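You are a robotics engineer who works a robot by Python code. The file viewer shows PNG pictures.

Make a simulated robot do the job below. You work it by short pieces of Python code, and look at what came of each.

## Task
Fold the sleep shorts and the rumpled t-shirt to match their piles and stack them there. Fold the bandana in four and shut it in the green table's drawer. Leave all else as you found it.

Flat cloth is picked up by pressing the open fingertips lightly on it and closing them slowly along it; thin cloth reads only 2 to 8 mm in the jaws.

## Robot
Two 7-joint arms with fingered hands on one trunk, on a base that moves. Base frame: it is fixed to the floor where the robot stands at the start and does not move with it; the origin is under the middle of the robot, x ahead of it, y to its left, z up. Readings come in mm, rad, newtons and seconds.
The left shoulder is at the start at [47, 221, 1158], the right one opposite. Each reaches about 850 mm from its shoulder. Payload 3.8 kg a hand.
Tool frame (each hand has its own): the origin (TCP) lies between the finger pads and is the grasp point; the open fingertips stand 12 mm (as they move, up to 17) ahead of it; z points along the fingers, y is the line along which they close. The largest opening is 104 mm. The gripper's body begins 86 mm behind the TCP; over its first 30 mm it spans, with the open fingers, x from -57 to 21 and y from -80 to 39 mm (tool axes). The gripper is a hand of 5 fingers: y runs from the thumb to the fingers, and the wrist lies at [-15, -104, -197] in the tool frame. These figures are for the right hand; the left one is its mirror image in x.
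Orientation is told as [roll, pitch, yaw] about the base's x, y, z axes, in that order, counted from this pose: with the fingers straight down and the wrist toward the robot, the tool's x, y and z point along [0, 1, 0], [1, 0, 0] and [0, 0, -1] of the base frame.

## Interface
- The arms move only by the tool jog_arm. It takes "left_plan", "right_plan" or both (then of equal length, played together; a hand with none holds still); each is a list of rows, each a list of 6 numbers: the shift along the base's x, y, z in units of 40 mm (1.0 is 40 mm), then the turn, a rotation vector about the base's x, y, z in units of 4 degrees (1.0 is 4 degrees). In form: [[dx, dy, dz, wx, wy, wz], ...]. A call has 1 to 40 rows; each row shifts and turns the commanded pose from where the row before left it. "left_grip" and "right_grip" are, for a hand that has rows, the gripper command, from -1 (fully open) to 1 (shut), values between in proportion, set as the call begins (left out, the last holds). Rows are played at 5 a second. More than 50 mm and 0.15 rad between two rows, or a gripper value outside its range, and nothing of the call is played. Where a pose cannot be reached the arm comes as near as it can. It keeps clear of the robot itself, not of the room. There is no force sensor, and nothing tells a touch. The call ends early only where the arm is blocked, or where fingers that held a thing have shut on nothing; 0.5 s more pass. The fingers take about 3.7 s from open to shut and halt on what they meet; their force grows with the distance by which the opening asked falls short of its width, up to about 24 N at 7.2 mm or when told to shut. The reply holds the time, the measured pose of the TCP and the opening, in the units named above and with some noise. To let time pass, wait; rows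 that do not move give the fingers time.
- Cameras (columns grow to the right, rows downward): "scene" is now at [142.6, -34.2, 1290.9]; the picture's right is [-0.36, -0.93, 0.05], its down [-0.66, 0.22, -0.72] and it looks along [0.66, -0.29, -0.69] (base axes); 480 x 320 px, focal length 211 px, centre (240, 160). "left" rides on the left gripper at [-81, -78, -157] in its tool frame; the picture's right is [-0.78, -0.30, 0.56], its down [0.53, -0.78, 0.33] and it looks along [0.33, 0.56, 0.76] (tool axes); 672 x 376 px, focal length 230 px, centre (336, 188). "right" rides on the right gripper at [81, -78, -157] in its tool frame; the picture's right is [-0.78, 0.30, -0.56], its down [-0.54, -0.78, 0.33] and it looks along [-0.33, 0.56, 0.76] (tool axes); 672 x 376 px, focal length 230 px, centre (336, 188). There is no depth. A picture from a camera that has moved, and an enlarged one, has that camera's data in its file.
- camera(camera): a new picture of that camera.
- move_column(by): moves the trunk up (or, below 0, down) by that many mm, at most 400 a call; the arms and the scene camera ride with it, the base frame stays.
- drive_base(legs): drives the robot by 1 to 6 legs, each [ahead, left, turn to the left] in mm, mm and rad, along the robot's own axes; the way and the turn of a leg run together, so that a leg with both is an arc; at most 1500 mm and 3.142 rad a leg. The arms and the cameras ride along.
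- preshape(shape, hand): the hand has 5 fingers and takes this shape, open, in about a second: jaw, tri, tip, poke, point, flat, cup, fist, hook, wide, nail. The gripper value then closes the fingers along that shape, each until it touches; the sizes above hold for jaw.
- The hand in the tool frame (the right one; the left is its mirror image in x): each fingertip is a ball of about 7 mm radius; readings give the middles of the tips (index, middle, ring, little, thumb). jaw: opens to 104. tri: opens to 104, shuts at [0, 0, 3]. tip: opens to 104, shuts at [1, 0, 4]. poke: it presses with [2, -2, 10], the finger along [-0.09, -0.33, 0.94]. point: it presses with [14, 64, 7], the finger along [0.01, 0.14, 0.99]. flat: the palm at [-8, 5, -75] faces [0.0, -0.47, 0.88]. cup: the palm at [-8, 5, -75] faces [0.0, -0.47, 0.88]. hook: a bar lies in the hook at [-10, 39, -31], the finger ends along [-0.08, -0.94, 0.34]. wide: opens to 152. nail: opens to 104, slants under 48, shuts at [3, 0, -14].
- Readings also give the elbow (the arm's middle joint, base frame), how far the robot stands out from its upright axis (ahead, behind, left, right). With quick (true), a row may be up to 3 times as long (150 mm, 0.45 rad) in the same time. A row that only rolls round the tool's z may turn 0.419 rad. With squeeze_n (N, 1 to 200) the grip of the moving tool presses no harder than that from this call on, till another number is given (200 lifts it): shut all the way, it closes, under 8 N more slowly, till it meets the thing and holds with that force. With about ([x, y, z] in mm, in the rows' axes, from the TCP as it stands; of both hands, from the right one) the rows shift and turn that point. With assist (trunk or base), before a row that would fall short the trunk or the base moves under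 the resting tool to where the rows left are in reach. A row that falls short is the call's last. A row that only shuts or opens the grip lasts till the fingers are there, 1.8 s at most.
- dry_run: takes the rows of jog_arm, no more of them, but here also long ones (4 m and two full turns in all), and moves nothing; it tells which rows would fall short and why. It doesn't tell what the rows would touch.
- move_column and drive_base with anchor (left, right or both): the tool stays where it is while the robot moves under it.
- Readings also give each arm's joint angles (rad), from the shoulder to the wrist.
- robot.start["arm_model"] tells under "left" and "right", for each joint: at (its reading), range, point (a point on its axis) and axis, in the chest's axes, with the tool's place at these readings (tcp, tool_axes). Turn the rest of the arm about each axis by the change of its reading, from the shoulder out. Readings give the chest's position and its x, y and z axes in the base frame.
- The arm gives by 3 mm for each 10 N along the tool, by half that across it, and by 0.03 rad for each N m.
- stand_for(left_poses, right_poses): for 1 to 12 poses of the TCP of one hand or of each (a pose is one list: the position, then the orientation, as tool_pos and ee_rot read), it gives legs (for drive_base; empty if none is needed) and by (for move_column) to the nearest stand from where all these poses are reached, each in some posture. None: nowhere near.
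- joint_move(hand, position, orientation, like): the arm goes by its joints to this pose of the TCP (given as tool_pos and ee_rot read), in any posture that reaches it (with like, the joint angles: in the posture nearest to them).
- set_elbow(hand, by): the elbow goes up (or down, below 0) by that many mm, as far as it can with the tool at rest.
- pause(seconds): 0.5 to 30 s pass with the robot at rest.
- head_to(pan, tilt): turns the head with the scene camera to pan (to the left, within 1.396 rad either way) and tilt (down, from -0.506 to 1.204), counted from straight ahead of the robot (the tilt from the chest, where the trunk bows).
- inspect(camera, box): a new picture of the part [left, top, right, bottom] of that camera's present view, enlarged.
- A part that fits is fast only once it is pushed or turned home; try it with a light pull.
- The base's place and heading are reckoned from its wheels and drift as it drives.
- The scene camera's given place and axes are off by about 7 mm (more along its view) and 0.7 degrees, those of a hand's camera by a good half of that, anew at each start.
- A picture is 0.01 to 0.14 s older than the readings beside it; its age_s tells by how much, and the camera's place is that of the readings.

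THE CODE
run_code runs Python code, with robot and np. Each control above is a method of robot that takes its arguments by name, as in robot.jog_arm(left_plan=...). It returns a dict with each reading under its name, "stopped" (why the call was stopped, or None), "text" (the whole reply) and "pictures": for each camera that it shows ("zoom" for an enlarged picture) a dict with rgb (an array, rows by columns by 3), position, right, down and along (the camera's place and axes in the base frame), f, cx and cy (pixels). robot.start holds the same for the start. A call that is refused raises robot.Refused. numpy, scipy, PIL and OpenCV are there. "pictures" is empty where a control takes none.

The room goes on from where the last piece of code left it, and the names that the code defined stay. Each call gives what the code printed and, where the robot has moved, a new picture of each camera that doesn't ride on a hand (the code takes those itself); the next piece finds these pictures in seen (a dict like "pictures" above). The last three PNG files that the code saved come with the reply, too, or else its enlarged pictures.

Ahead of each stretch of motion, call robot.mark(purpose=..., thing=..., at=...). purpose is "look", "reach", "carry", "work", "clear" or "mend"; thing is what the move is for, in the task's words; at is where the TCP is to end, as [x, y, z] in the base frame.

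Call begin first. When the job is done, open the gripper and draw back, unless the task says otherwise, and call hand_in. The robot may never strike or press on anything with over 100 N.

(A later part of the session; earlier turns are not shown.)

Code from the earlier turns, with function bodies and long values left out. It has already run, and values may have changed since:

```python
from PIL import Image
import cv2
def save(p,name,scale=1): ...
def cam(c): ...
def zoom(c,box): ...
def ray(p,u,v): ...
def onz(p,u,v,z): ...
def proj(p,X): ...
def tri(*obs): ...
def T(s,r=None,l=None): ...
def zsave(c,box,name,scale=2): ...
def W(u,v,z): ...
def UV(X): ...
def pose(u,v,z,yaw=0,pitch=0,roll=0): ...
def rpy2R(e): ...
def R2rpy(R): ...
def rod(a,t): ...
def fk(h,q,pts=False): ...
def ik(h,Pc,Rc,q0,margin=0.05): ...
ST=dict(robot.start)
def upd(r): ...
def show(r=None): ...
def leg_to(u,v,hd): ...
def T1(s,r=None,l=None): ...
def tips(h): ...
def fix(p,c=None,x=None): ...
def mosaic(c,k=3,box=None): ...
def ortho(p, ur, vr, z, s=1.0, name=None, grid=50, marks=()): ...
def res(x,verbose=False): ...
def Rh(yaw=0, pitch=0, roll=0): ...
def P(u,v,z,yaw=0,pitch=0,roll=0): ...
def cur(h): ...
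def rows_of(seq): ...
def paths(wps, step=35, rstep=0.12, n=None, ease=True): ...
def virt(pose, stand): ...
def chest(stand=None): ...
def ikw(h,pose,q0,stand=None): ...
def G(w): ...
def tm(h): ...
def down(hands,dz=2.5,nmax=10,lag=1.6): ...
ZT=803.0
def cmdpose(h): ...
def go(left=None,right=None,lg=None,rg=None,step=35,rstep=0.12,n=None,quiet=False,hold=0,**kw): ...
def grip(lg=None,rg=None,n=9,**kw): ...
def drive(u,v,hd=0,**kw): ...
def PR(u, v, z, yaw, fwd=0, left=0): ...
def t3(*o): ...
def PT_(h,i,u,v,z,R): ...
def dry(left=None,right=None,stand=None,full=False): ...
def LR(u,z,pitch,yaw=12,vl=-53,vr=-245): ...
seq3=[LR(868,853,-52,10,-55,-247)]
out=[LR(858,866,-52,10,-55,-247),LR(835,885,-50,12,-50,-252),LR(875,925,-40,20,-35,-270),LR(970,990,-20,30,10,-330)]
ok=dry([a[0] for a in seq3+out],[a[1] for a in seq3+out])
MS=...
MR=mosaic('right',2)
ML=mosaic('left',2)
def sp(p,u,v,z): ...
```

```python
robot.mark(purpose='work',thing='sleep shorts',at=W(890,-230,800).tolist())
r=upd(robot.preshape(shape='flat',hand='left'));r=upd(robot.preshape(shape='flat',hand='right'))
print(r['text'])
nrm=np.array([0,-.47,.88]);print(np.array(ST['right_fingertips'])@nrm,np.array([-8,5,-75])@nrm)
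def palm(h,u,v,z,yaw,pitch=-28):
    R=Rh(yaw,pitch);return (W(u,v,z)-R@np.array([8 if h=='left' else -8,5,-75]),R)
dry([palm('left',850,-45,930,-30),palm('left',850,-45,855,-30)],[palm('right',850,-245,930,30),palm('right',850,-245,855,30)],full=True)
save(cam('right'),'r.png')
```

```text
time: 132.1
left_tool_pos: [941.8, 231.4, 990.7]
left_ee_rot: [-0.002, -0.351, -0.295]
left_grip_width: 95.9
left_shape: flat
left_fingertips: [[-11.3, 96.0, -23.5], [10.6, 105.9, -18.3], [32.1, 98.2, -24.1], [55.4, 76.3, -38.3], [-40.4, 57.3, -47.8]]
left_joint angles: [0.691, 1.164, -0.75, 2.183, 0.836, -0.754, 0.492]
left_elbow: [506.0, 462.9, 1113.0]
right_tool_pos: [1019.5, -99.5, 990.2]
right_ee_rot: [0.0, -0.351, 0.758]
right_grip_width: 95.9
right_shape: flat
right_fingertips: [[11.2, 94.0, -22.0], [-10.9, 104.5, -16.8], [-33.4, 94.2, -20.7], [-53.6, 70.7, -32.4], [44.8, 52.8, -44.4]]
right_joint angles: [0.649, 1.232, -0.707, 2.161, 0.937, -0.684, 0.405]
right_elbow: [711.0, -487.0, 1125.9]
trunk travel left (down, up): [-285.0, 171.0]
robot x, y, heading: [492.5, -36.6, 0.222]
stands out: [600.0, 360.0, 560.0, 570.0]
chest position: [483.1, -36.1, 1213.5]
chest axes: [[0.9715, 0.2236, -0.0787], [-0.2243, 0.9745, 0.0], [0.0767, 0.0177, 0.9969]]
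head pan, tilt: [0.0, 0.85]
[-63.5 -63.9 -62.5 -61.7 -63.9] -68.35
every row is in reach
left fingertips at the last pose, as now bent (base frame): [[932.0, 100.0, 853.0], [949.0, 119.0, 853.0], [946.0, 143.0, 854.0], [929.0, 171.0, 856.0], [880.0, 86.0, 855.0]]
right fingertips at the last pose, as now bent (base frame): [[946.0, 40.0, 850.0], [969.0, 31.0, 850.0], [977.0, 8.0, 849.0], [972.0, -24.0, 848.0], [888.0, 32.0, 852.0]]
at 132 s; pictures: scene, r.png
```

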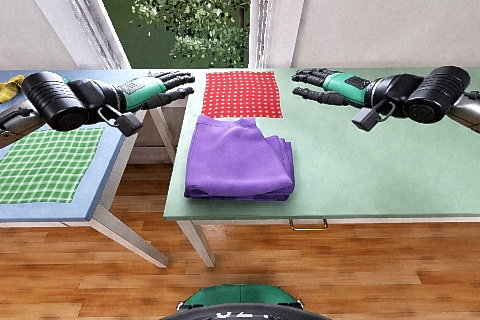

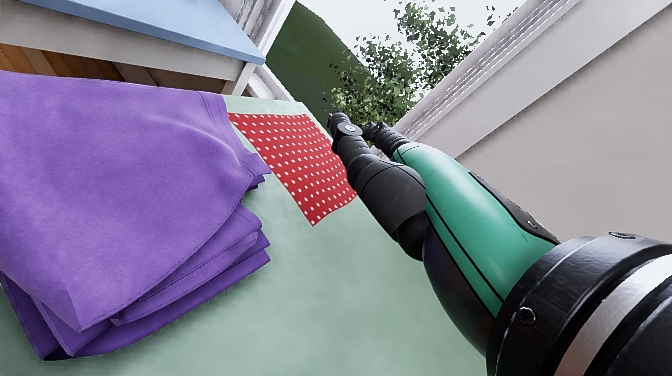

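```python
def PP(z,u=855): return palm('left',u,-48,z,-30,-32),palm('right',u,-243,z,30,-32)
a,b,c=PP(915),PP(854),PP(925,865)
if dry([a[0],b[0],c[0]],[a[1],b[1],c[1]]):
    r=go([a[0]],[a[1]],step=28,quiet=True)
    r=go([b[0]],[b[1]],step=12,hold=3)
    r=go([c[0],P(970,10,990,-30,-20)],[c[1],P(970,-330,990,30,-20)],step=22)
    MS=mosaic('scene',4,[170,90,310,230]);_=ortho(MS,(760,1220),(-400,100),ZT+42,.55,'a.png',50)
    MR=mosaic('right',2);save(MR,'r.png')
```

```text
every row is in reach
left uvz [880.9 -72.2 788.8] rot [0.0, -0.56, -0.3] w 95.9 q [-0.07, 0.74, -0.67, 2.02, -0.43, -0.34, 0.95]
right uvz [ 881.  -216.8  788.2] rot [-0.0, -0.56, 0.76] w 0.0 q [-0.1, 0.7, -0.65, 2.01, -0.39, -0.32, 0.87]
t 136.9 base [492.5, -36.6, 0.222] uv [ 471.2 -147.9    0. ] chest [482.1, -36.2, 1213.7] bow 0.078 out [500.0, 360.0, 480.0, 480.0]
left uvz [969.3  11.1 990.5] rot [0.0, -0.35, -0.3] w 95.9 q [0.69, 1.17, -0.75, 2.18, 0.83, -0.75, 0.5]
right uvz [ 970.1 -328.3  990.1] rot [0.0, -0.35, 0.76] w 0.0 q [0.66, 1.23, -0.72, 2.16, 0.94, -0.68, 0.41]
t 140.4 base [492.5, -36.6, 0.222] uv [ 471.2 -147.9    0. ] chest [483.3, -36.0, 1213.7] bow 0.079 out [600.0, 360.0, 560.0, 570.0]
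at 140 s; pictures: scene, a.png, r.png
```

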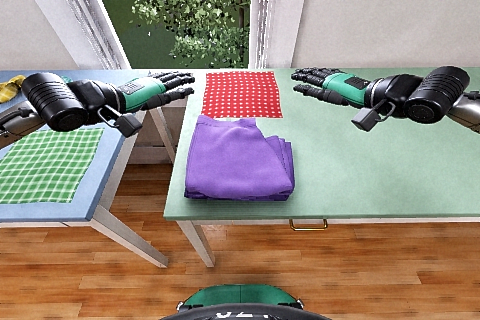

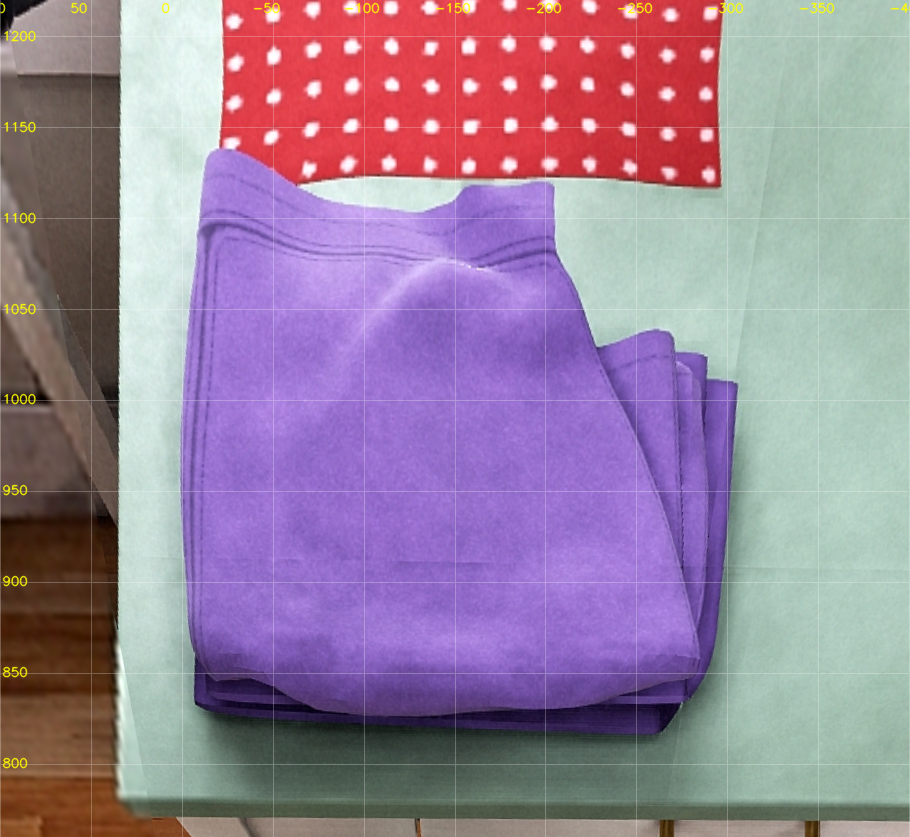

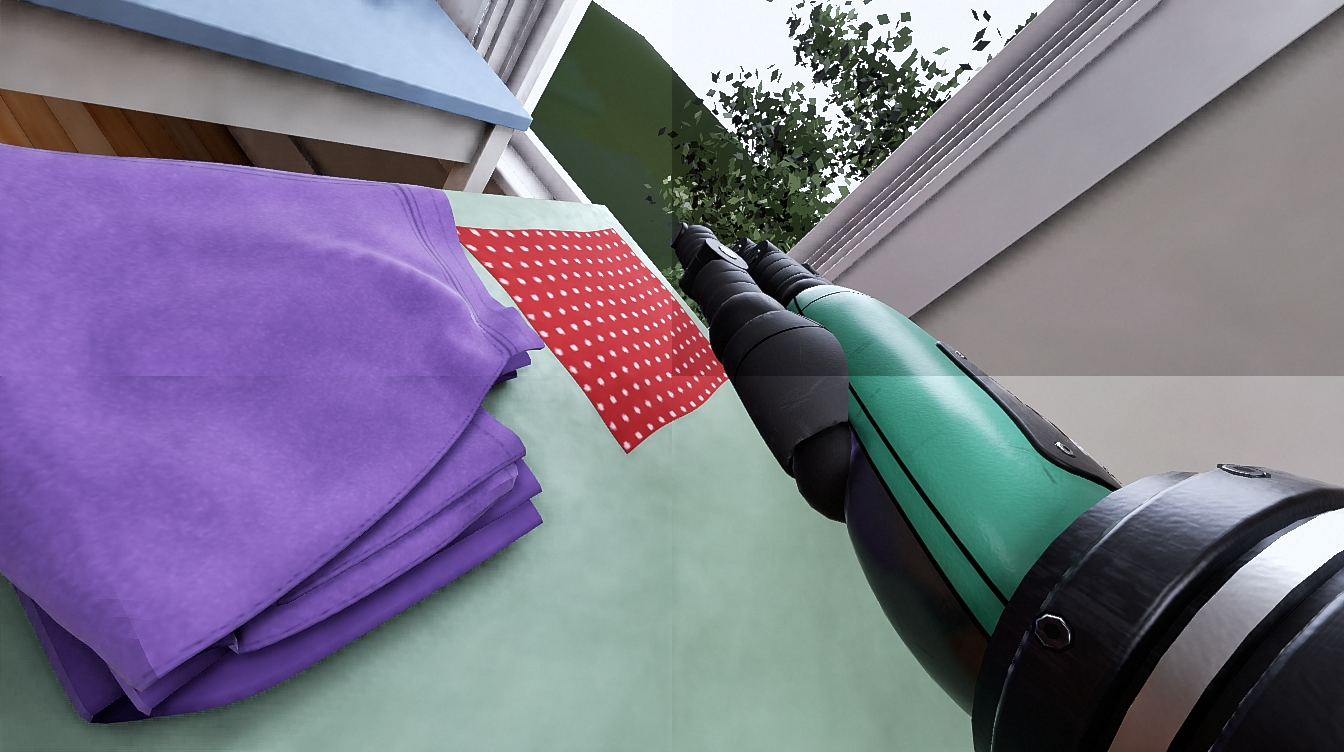

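```python
robot.mark(purpose='reach',thing='t-shirt',at=W(1230,-1220,900).tolist())
r=upd(robot.preshape(shape='jaw',hand='left'));r=upd(robot.preshape(shape='jaw',hand='right'))
r=drive(545,-1150,0)
r=upd(robot.head_to(pan=0,tilt=0.7))
MS=mosaic('scene',3);save(MS,'s.png')
c=proj(MS,W(1250,-1230,840))/3
z=zsave('scene',[c[0]-45,c[1]-30,c[0]+45,c[1]+30],'a.png',2.5)
ML=mosaic('left',2);MR=mosaic('right',2)
Image.fromarray(np.vstack([ML['rgb'],MR['rgb']])).resize((896,1003)).save('b.png')
```

```text
left uvz [1047.  -972.   990.8] rot [0.0, -0.35, -0.28] w 104.0 q [0.69, 1.17, -0.75, 2.18, 0.83, -0.75, 0.5]
right uvz [ 1052.2 -1311.3   989.7] rot [0.0, -0.35, 0.77] w 104.0 q [0.65, 1.24, -0.72, 2.16, 0.93, -0.68, 0.41]
t 148.3 base [792.0, -978.3, 0.242] uv [  548.1 -1133.1     0. ] chest [786.8, -982.3, 1213.7] bow 0.079 out [580.0, 370.0, 560.0, 570.0]
at 149 s; pictures: scene, s.png, a.png, b.png
```

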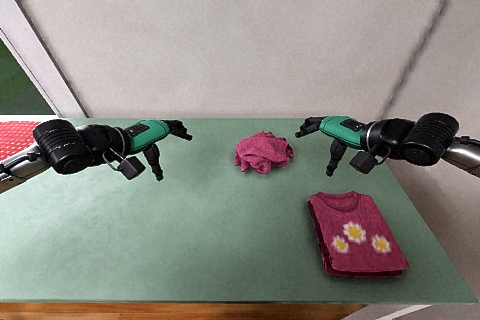

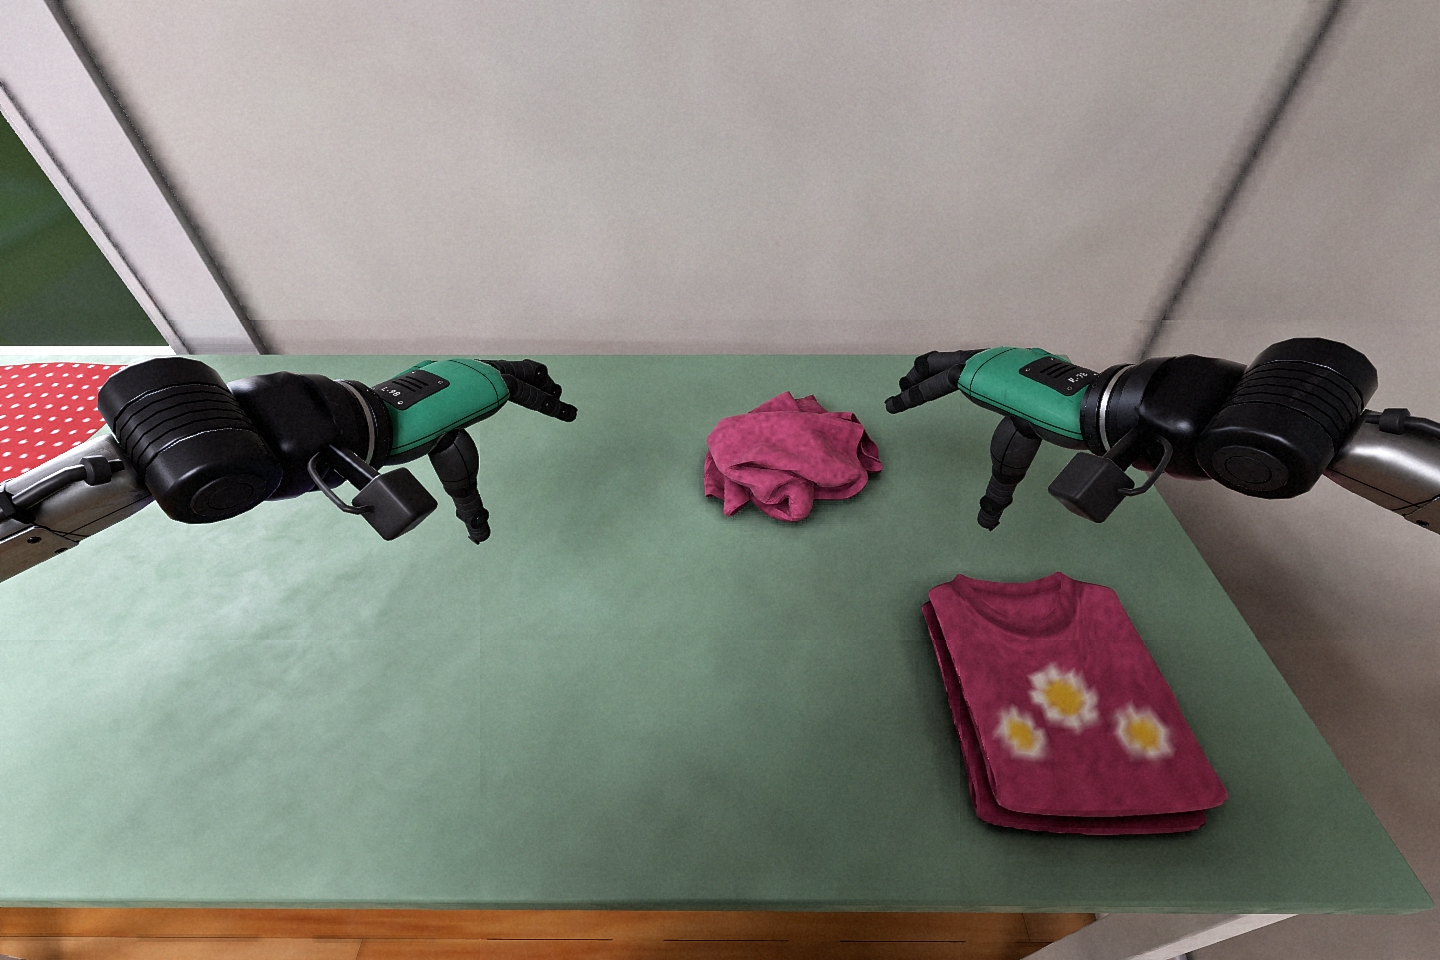

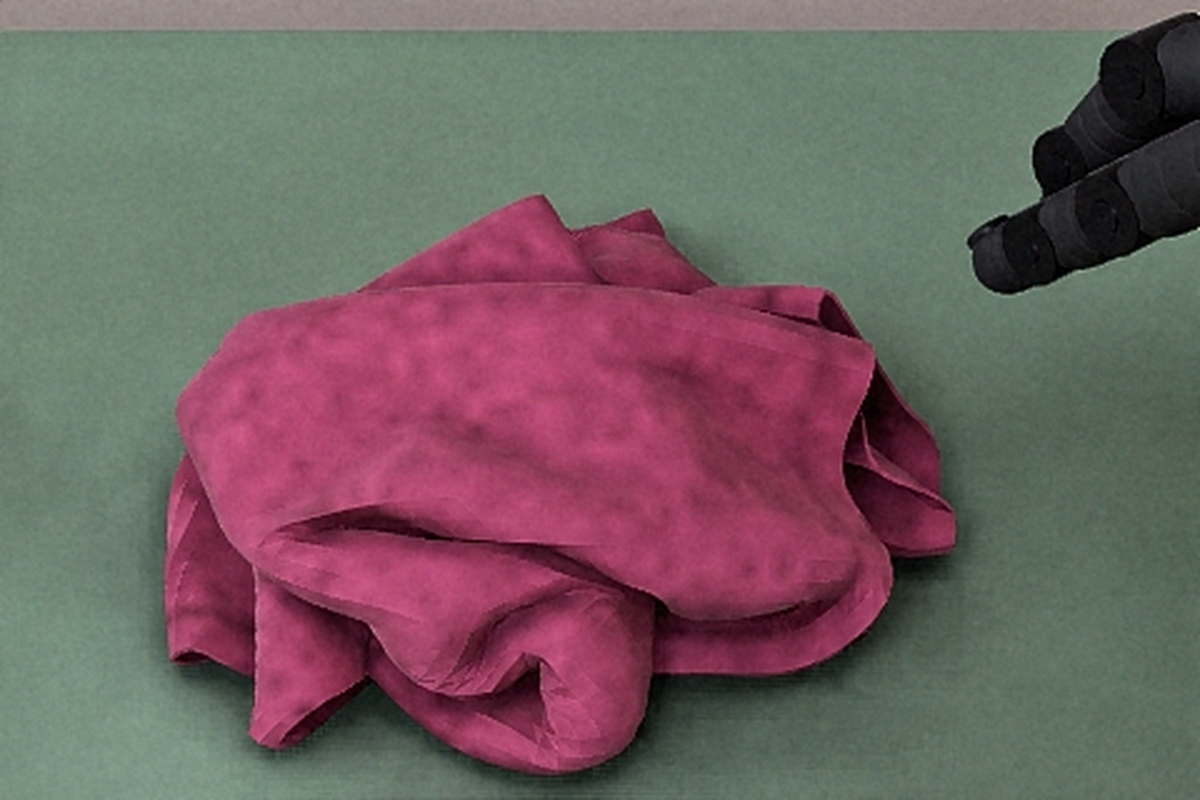

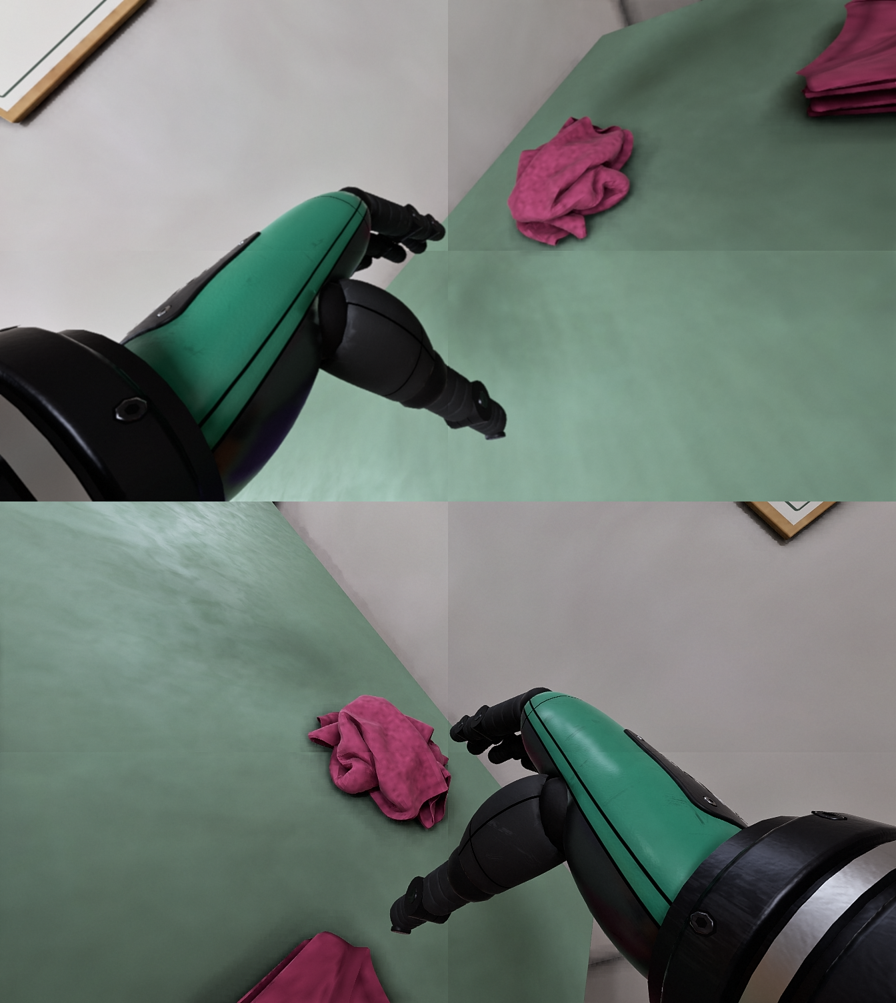

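```python
def zat(c,X,half,name=None,scale=1.5):
    p=fix(cam(c),c);a=proj(p,X);H,Wd=p['rgb'].shape[:2];hw=half;hh=half*H/Wd
    x0=np.clip(a[0]-hw,0,Wd-2*hw);y0=np.clip(a[1]-hh,0,H-2*hh)
    z=zoom(c,[x0,y0,x0+2*hw,y0+2*hh])
    q=dict(z);q.update(rgb=cv2.resize(z['rgb'].astype(np.uint8),None,fx=scale,fy=scale,interpolation=cv2.INTER_CUBIC),f=z['f']*scale,cx=z['cx']*scale,cy=z['cy']*scale)
    q=fix(q,c)
    if name: save(q,name)
    return q
Xc=W(1250,-1230,840)
ZL=zat('left',Xc,100,'l.png',1.8);ZR=zat('right',Xc,100,'r.png',1.8);ZS=zat('scene',Xc,45,None,2.5)
_=ortho(MS,(780,1100),(-1600,-1250),ZT+40,.4,'o.png',50)
```

```text
at 149 s; pictures: l.png, r.png, o.png
```

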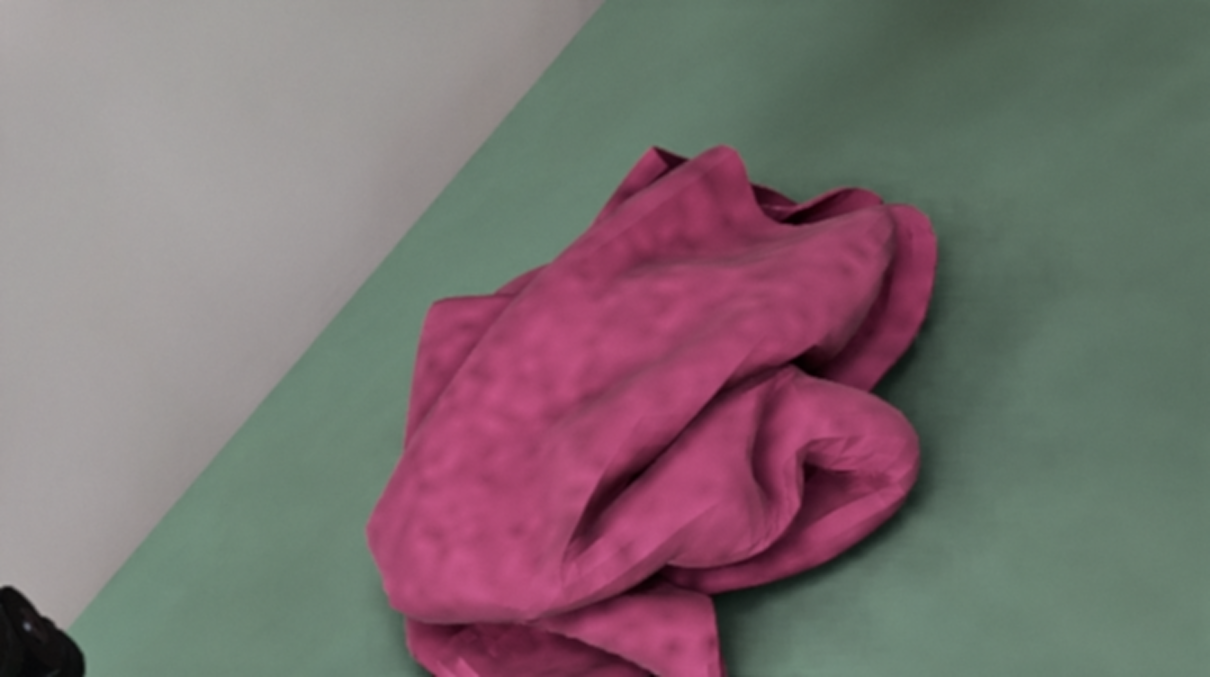

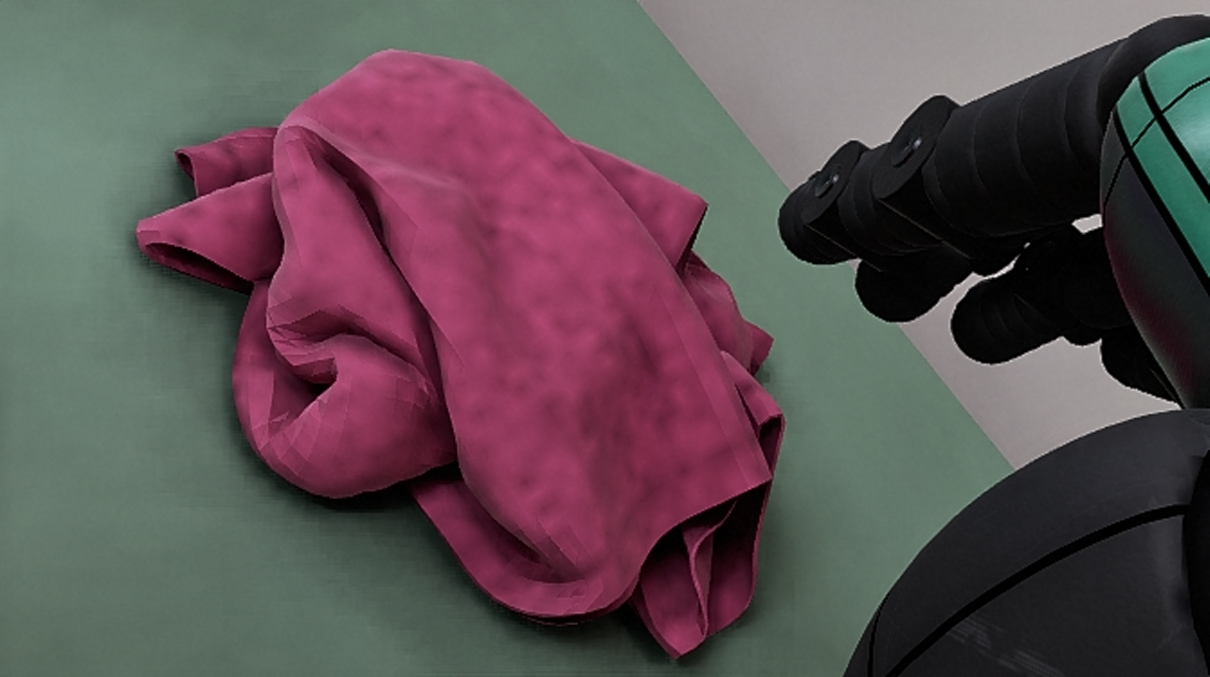

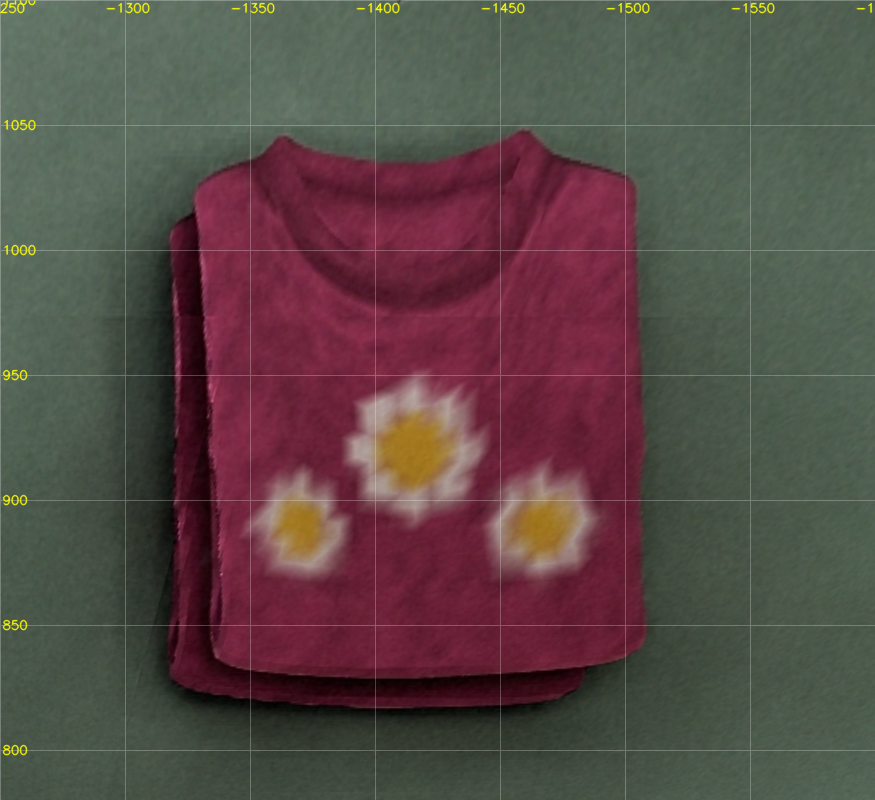

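```python
print('corner',t3((ZS,875,348),(ZL,733,148),(ZR,771,480)))
print('corner2',t3((ZS,825,290),(ZL,655,147),(ZR,783,415)))
print('low',t3((ZS,955,550),(ZR,678,658)))
print('top left',t3((ZS,178,408),(ZL,395,607),(ZR,390,50)))
print('tube1',t3((ZS,172,658),(ZR,178,153)),'tube2',t3((ZS,268,745),(ZR,140,238)))
print('far',t3((ZS,543,195),(ZL,433,302),(ZR,707,203)))
print('pile collar L',t3((MS,959,574),(ML,799*1.5,73*1.5)))
Xc=W(1270,-1310,850)
a=zat('right',Xc,56,'r.png',1.8);b=zat('scene',Xc,40,'a.png',2.2)
```

```text
corner (array([ 1245.5, -1299.9,   858.1]), array([11. , 14.1,  6.1]))
corner2 (array([ 1257.8, -1286.5,   869.9]), array([5.7, 4.6, 2.7]))
low (array([ 1215.1, -1323.6,   815.5]), array([4.4, 4. ]))
top left (array([ 1243.5, -1113.6,   844.4]), array([10.1,  9.4, 10.8]))
tube1 (array([ 1176.4, -1115.1,   815.5]), array([3.4, 3. ])) tube2 (array([ 1147. , -1139.6,   815. ]), array([2.7, 2.6]))
far (array([ 1295.7, -1213.4,   873.8]), array([8.2, 4.2, 4.2]))
pile collar L (array([ 1051.7, -1367.3,   830.3]), array([2.9, 4.8]))
at 149 s; pictures: r.png, a.png
```

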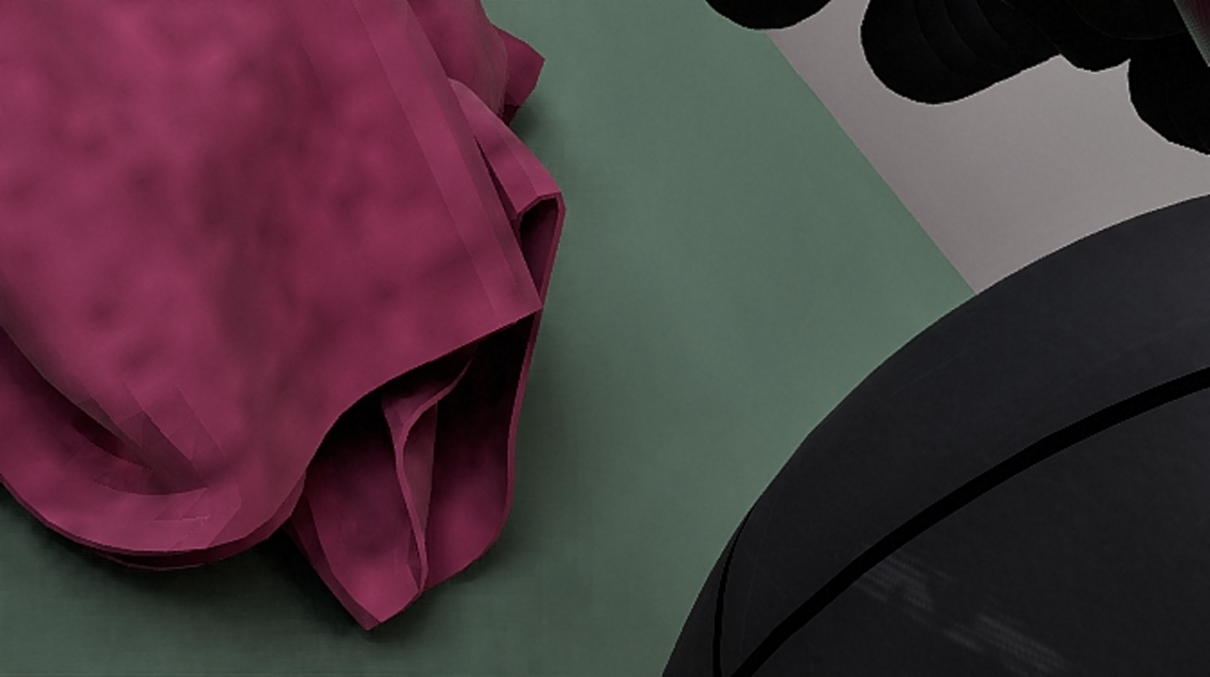

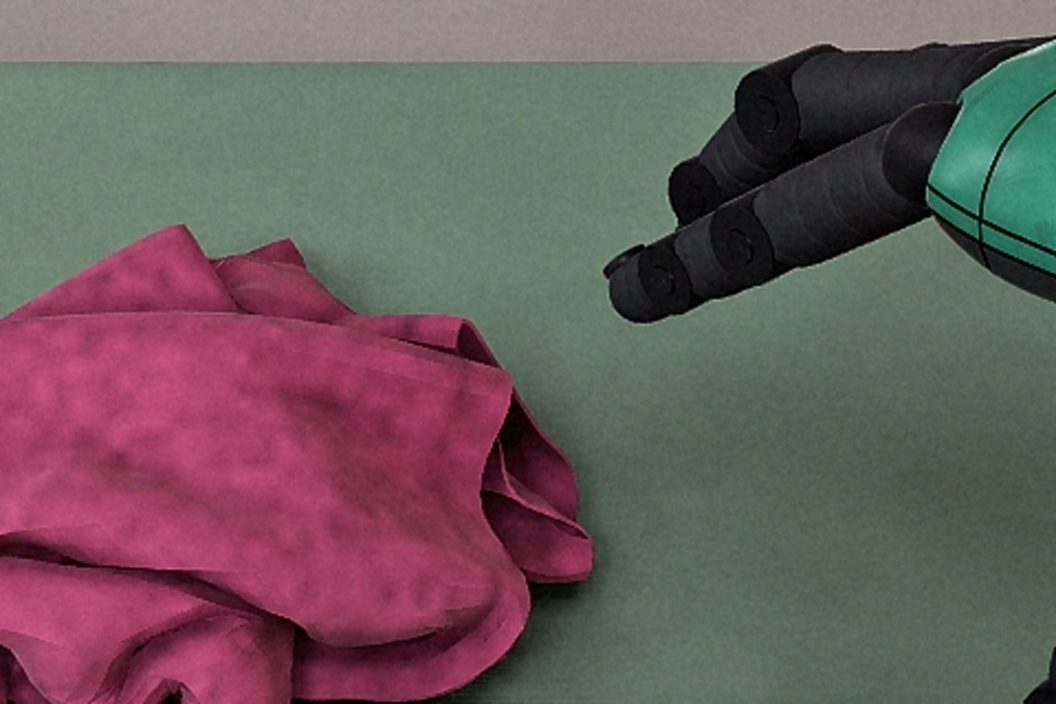

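```python
a=[P(1215,-1290,935,8,-5),P(1234,-1284,885,8),P(1234,-1284,846,8)]
if dry(None,a):
    robot.mark(purpose='reach',thing='t-shirt',at=a[-1][0].tolist())
    r=go(right=a[:2],rg=G(48),n=12,quiet=True)
    r=go(right=a[2:],step=14)
    save(mosaic('right',2),'r.png')
    r=grip(rg=1,n=10);print(ST['right_fingertips'])
    robot.mark(purpose='work',thing='t-shirt',at=W(1080,-1200,1330).tolist())
    r=go(right=[P(1228,-1284,930,8),P(1170,-1270,1080,20,-15)],step=25)
    MS=mosaic('scene',2);save(MS,'s.png');save(mosaic('left',2),'l.png')
```

```text
every row is in reach
left uvz [1047.  -971.5  990.7] rot [0.0, -0.35, -0.28] w 104.0 q [0.69, 1.17, -0.75, 2.18, 0.83, -0.75, 0.5]
right uvz [ 1234.3 -1284.    846.2] rot [0.0, 0.0, 0.37] w 47.6 q [1.06, 0.37, -0.95, 0.98, 0.68, -0.94, 0.4]
t 153.8 base [792.0, -978.3, 0.242] uv [  548.1 -1133.1     0. ] chest [786.8, -981.8, 1213.7] bow 0.079 out [750.0, 370.0, 560.0, 380.0]
widths 104.0 0.0
[[6.6, 3.9, 5.3], [-10.8, 3.7, 3.9], [-27.6, 0.1, 1.3], [-43.0, 2.3, -12.2], [0.3, -9.8, 4.2]]
left uvz [1047.1 -971.5  990.7] rot [0.0, -0.35, -0.28] w 104.0 q [0.69, 1.17, -0.75, 2.18, 0.83, -0.75, 0.5]
right uvz [ 1169.7 -1270.1  1080.6] rot [0.0, -0.26, 0.58] w 0.0 q [1.1, 0.7, -0.76, 1.72, 0.83, -1.2, 0.41]
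t 161.1 base [792.0, -978.3, 0.242] uv [  548.1 -1133.1     0. ] chest [786.7, -981.9, 1213.9] bow 0.079 out [660.0, 370.0, 560.0, 480.0]
at 162 s; pictures: scene, r.png, s.png, l.png
```

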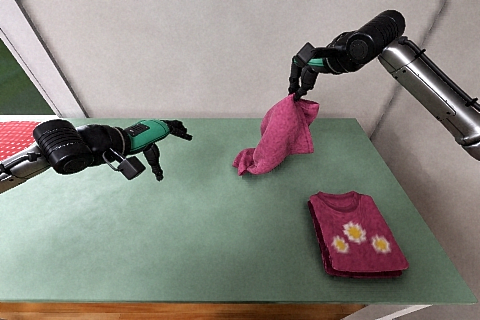

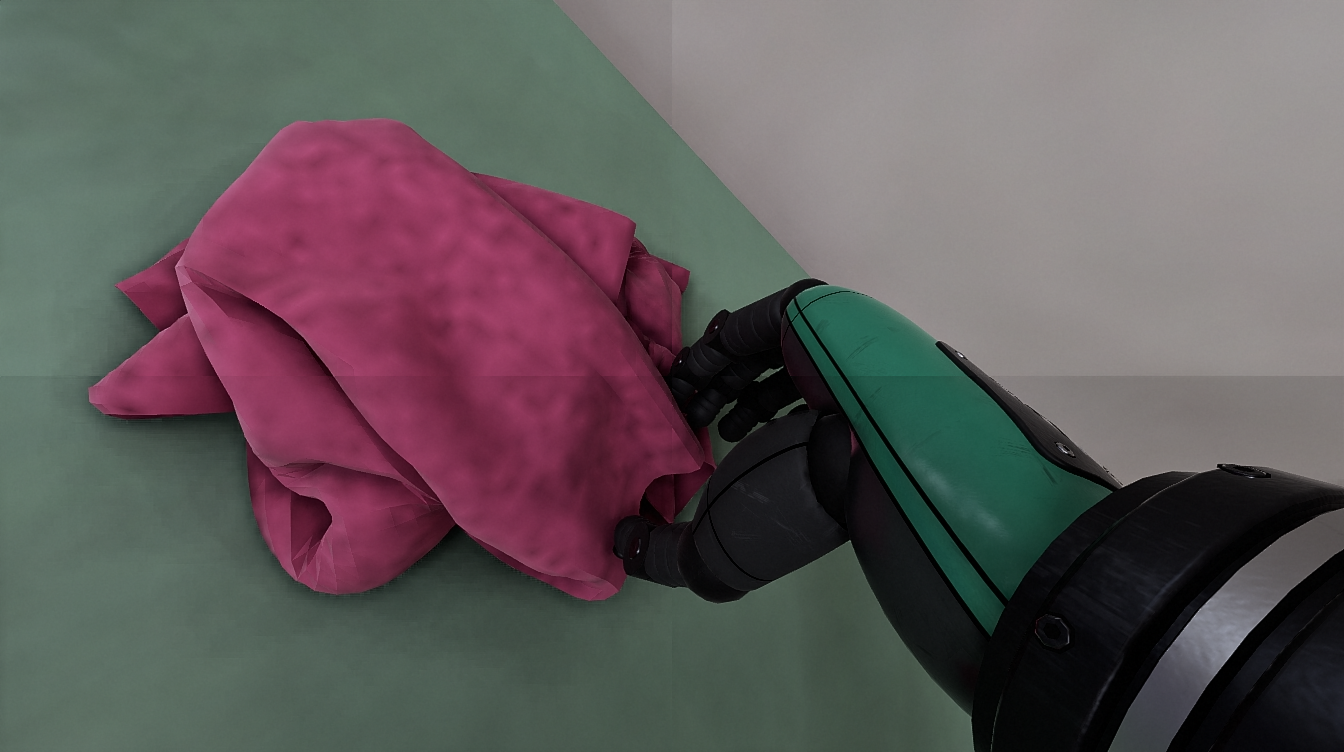

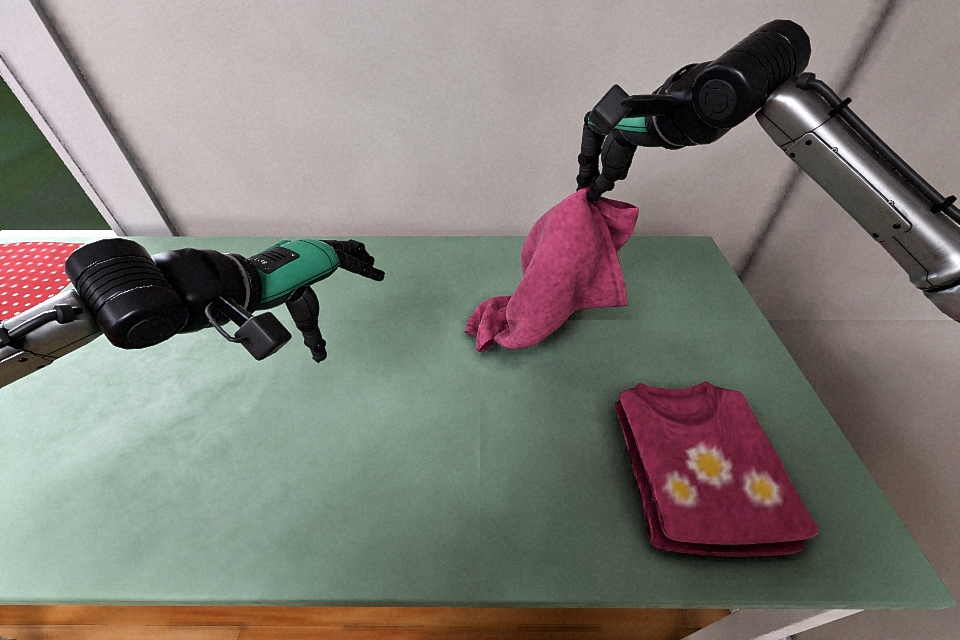

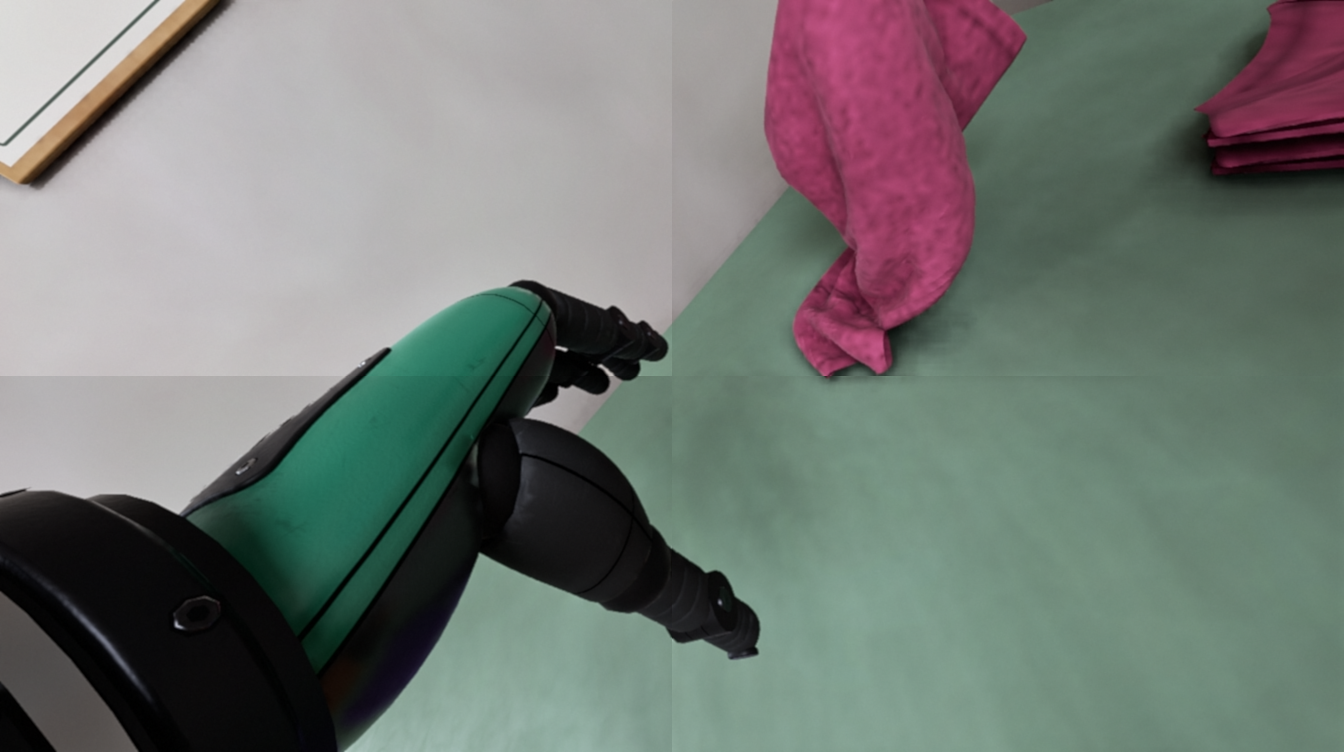

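```python
a=[P(1130,-1220,1230,28,-22),P(1100,-1170,1340,35,-28)]
lp=P(1000,-880,1060,-45,-25)
if dry([lp],a):
    r=go([P(1025,-925,1025,-38,-22),lp],a,step=28)
    r=drive(470,-830,0)
    r=upd(robot.head_to(pan=0,tilt=0.4))
    MS=mosaic('scene',3,[160,0,320,320]);Image.fromarray(MS['rgb'][:,360:1080]).save('s.png');ML=mosaic('left',2);save(ML,'l.png');MR=mosaic('right',2);save(MR,'r.png')
```

```text
every row is in reach
left uvz [1000.4 -880.2 1060.2] rot [0.0, -0.44, -0.56] w 104.0 q [0.73, 1.7, -0.75, 2.15, 2.26, -0.45, -0.75]
right uvz [ 1099.5 -1170.2  1340.3] rot [0.0, -0.48, 0.84] w 0.0 q [1.56, 0.47, -0.64, 1.69, 1.05, -1.43, 0.36]
t 165.2 base [792.0, -978.3, 0.242] uv [  548.1 -1133.1     0. ] chest [786.6, -981.8, 1214.3] bow 0.078 out [590.0, 370.0, 580.0, 420.0]
left uvz [ 925.9 -585.  1060.5] rot [0.0, -0.44, -0.57] w 104.0 q [0.73, 1.7, -0.75, 2.14, 2.26, -0.45, -0.76]
right uvz [1022.5 -876.1 1340.2] rot [0.0, -0.48, 0.83] w 0.0 q [1.56, 0.47, -0.64, 1.69, 1.05, -1.43, 0.36]
t 168.7 base [645.8, -706.0, 0.232] uv [ 467.8 -834.6    0. ] chest [642.6, -706.4, 1214.3] bow 0.078 out [590.0, 350.0, 580.0, 420.0]
at 172 s; pictures: scene, s.png, l.png, r.png
```

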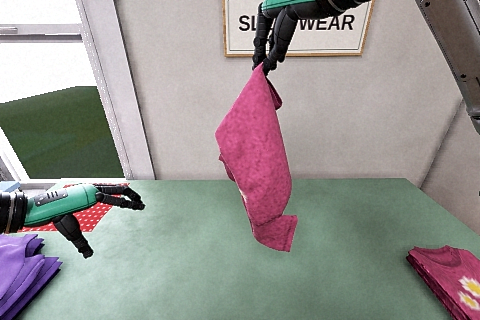

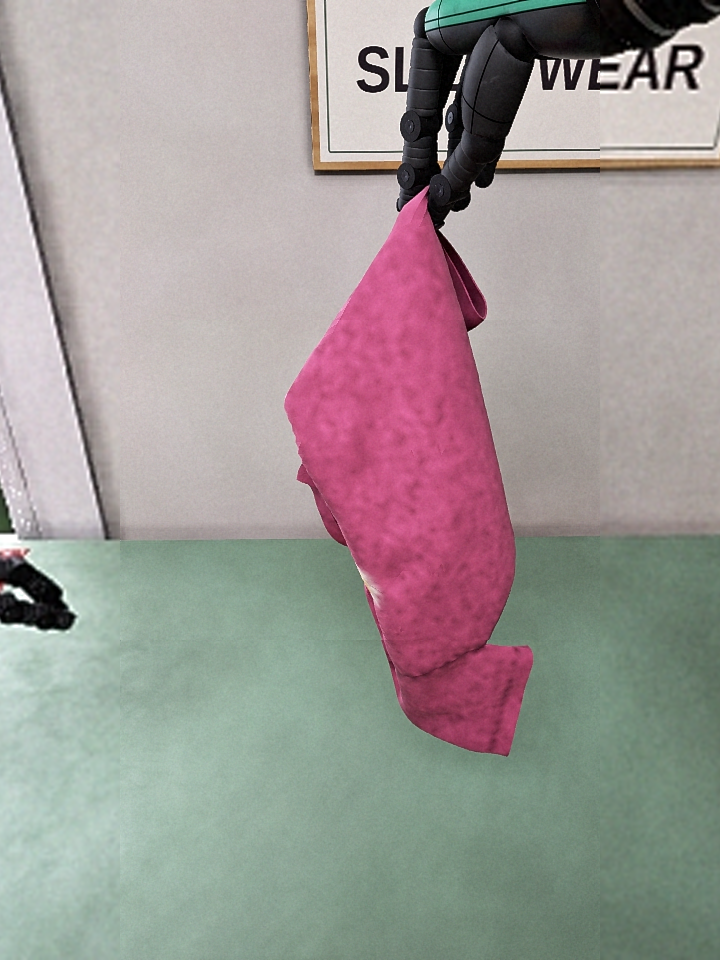

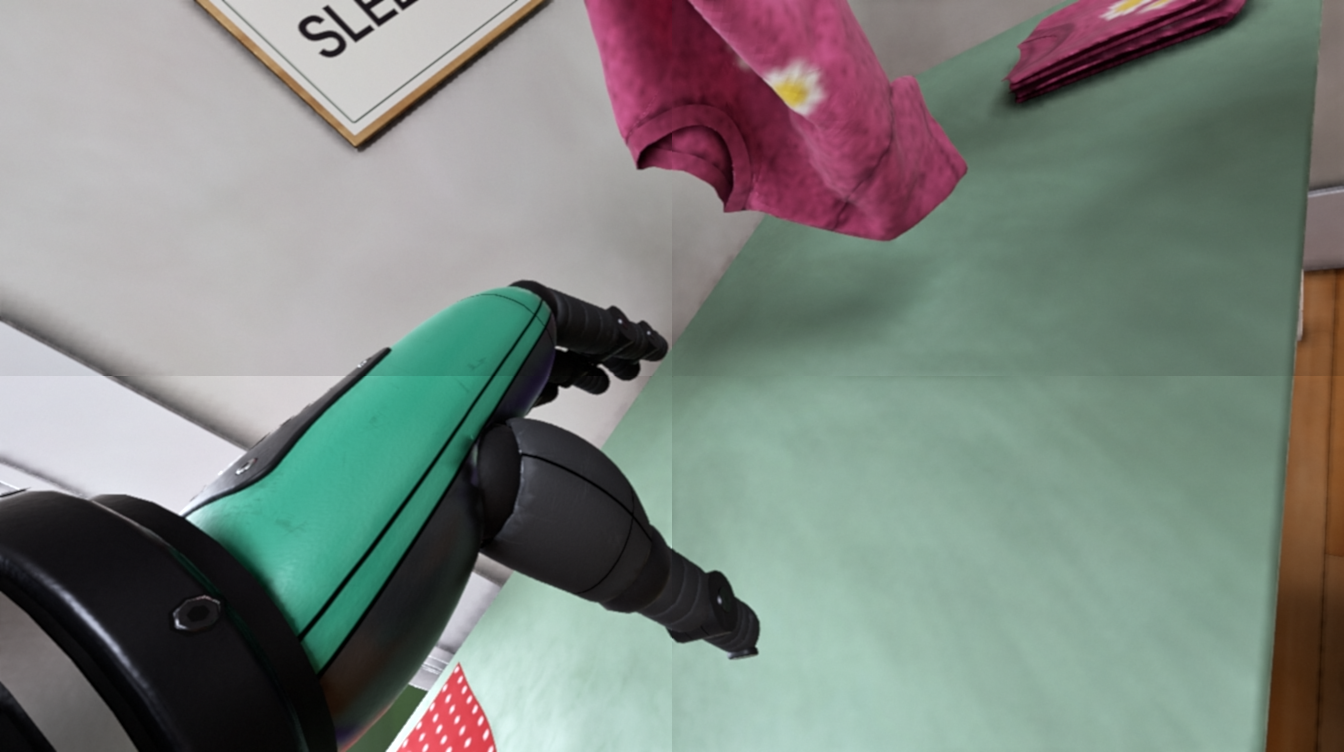

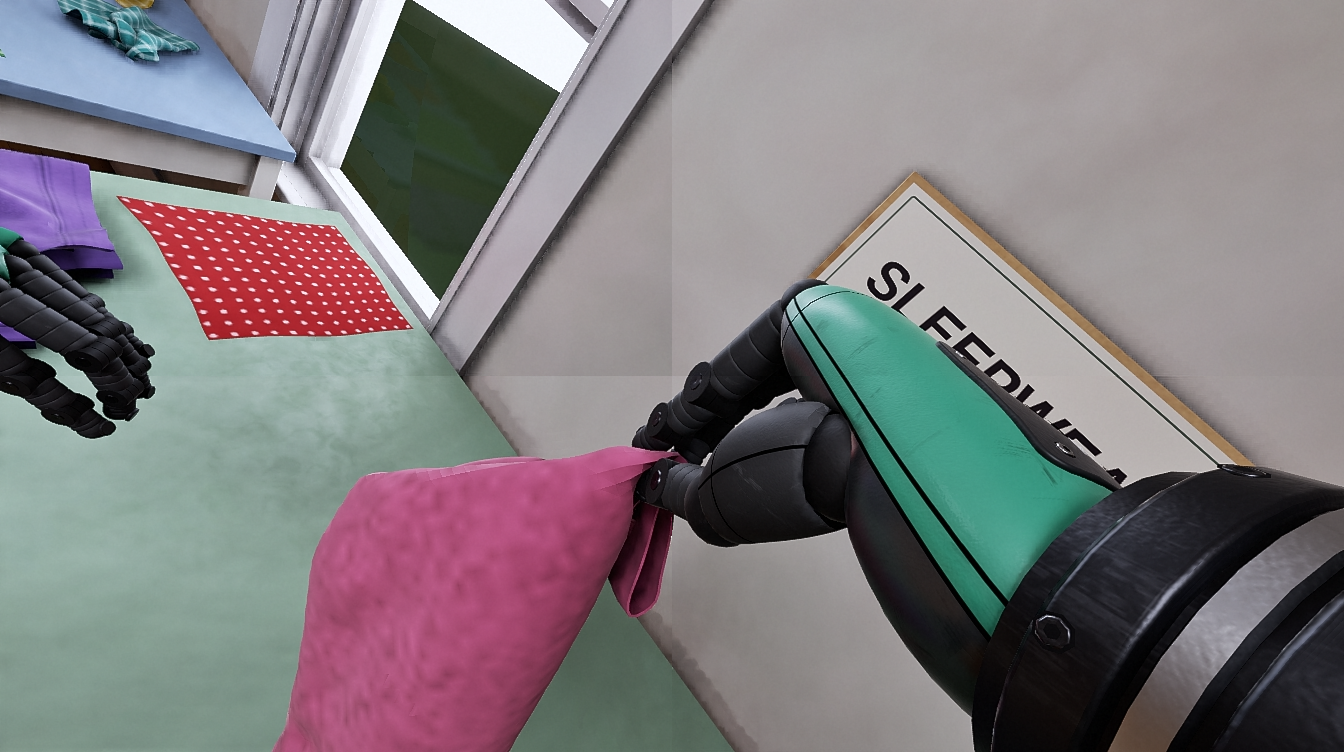

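```python
ML=mosaic('left',2);MS=mosaic('scene',3,[160,0,320,320])
print('cuff top',t3((MS,868,756),(ML,967,170)));print('cuff bot',t3((MS,892,648),(ML,915,77)))
print('flower',t3((MS,730,588),(ML,797,92)))
def epi(pa,a,b,pb,name,ds=range(200,900,25),crop=None,scale=1):
    o,d=ray(pa,a,b);im=np.ascontiguousarray(pb['rgb']).copy()
    for t in ds:
        X=o+t*d;q=proj(pb,X)
        if (X-pb['position'])@pb['along']>0 and abs(q).max()<5000:
            cv2.circle(im,(int(q[0]),int(q[1])),2,(0,255,255),-1);cv2.putText(im,str(t),(int(q[0])+3,int(q[1])-3),0,.35,(255,255,0),1,cv2.LINE_AA)
    if name: Image.fromarray(im).save(name)
    q=dict(pb);q['rgb']=im;return q
Xc=W(1040,-850,950)
ZS=zat('scene',Xc,90,None,2.2);ZL=zat('left',Xc,130,'l.png',1.6)
q=ZS
for a,b in((835,232),(890,240),(724,210),(637,168)): q=epi(ML,a,b,q,'a.png',range(300,600,25))
```

```text
cuff top (array([ 955.2, -953.2,  936.8]), array([0.9, 0.8]))
cuff bot (array([ 974.2, -967.3, 1027. ]), array([6.7, 6.2]))
flower (array([ 979.7, -842.5, 1090.5]), array([3.2, 3.4]))
at 172 s; pictures: l.png, a.png
```

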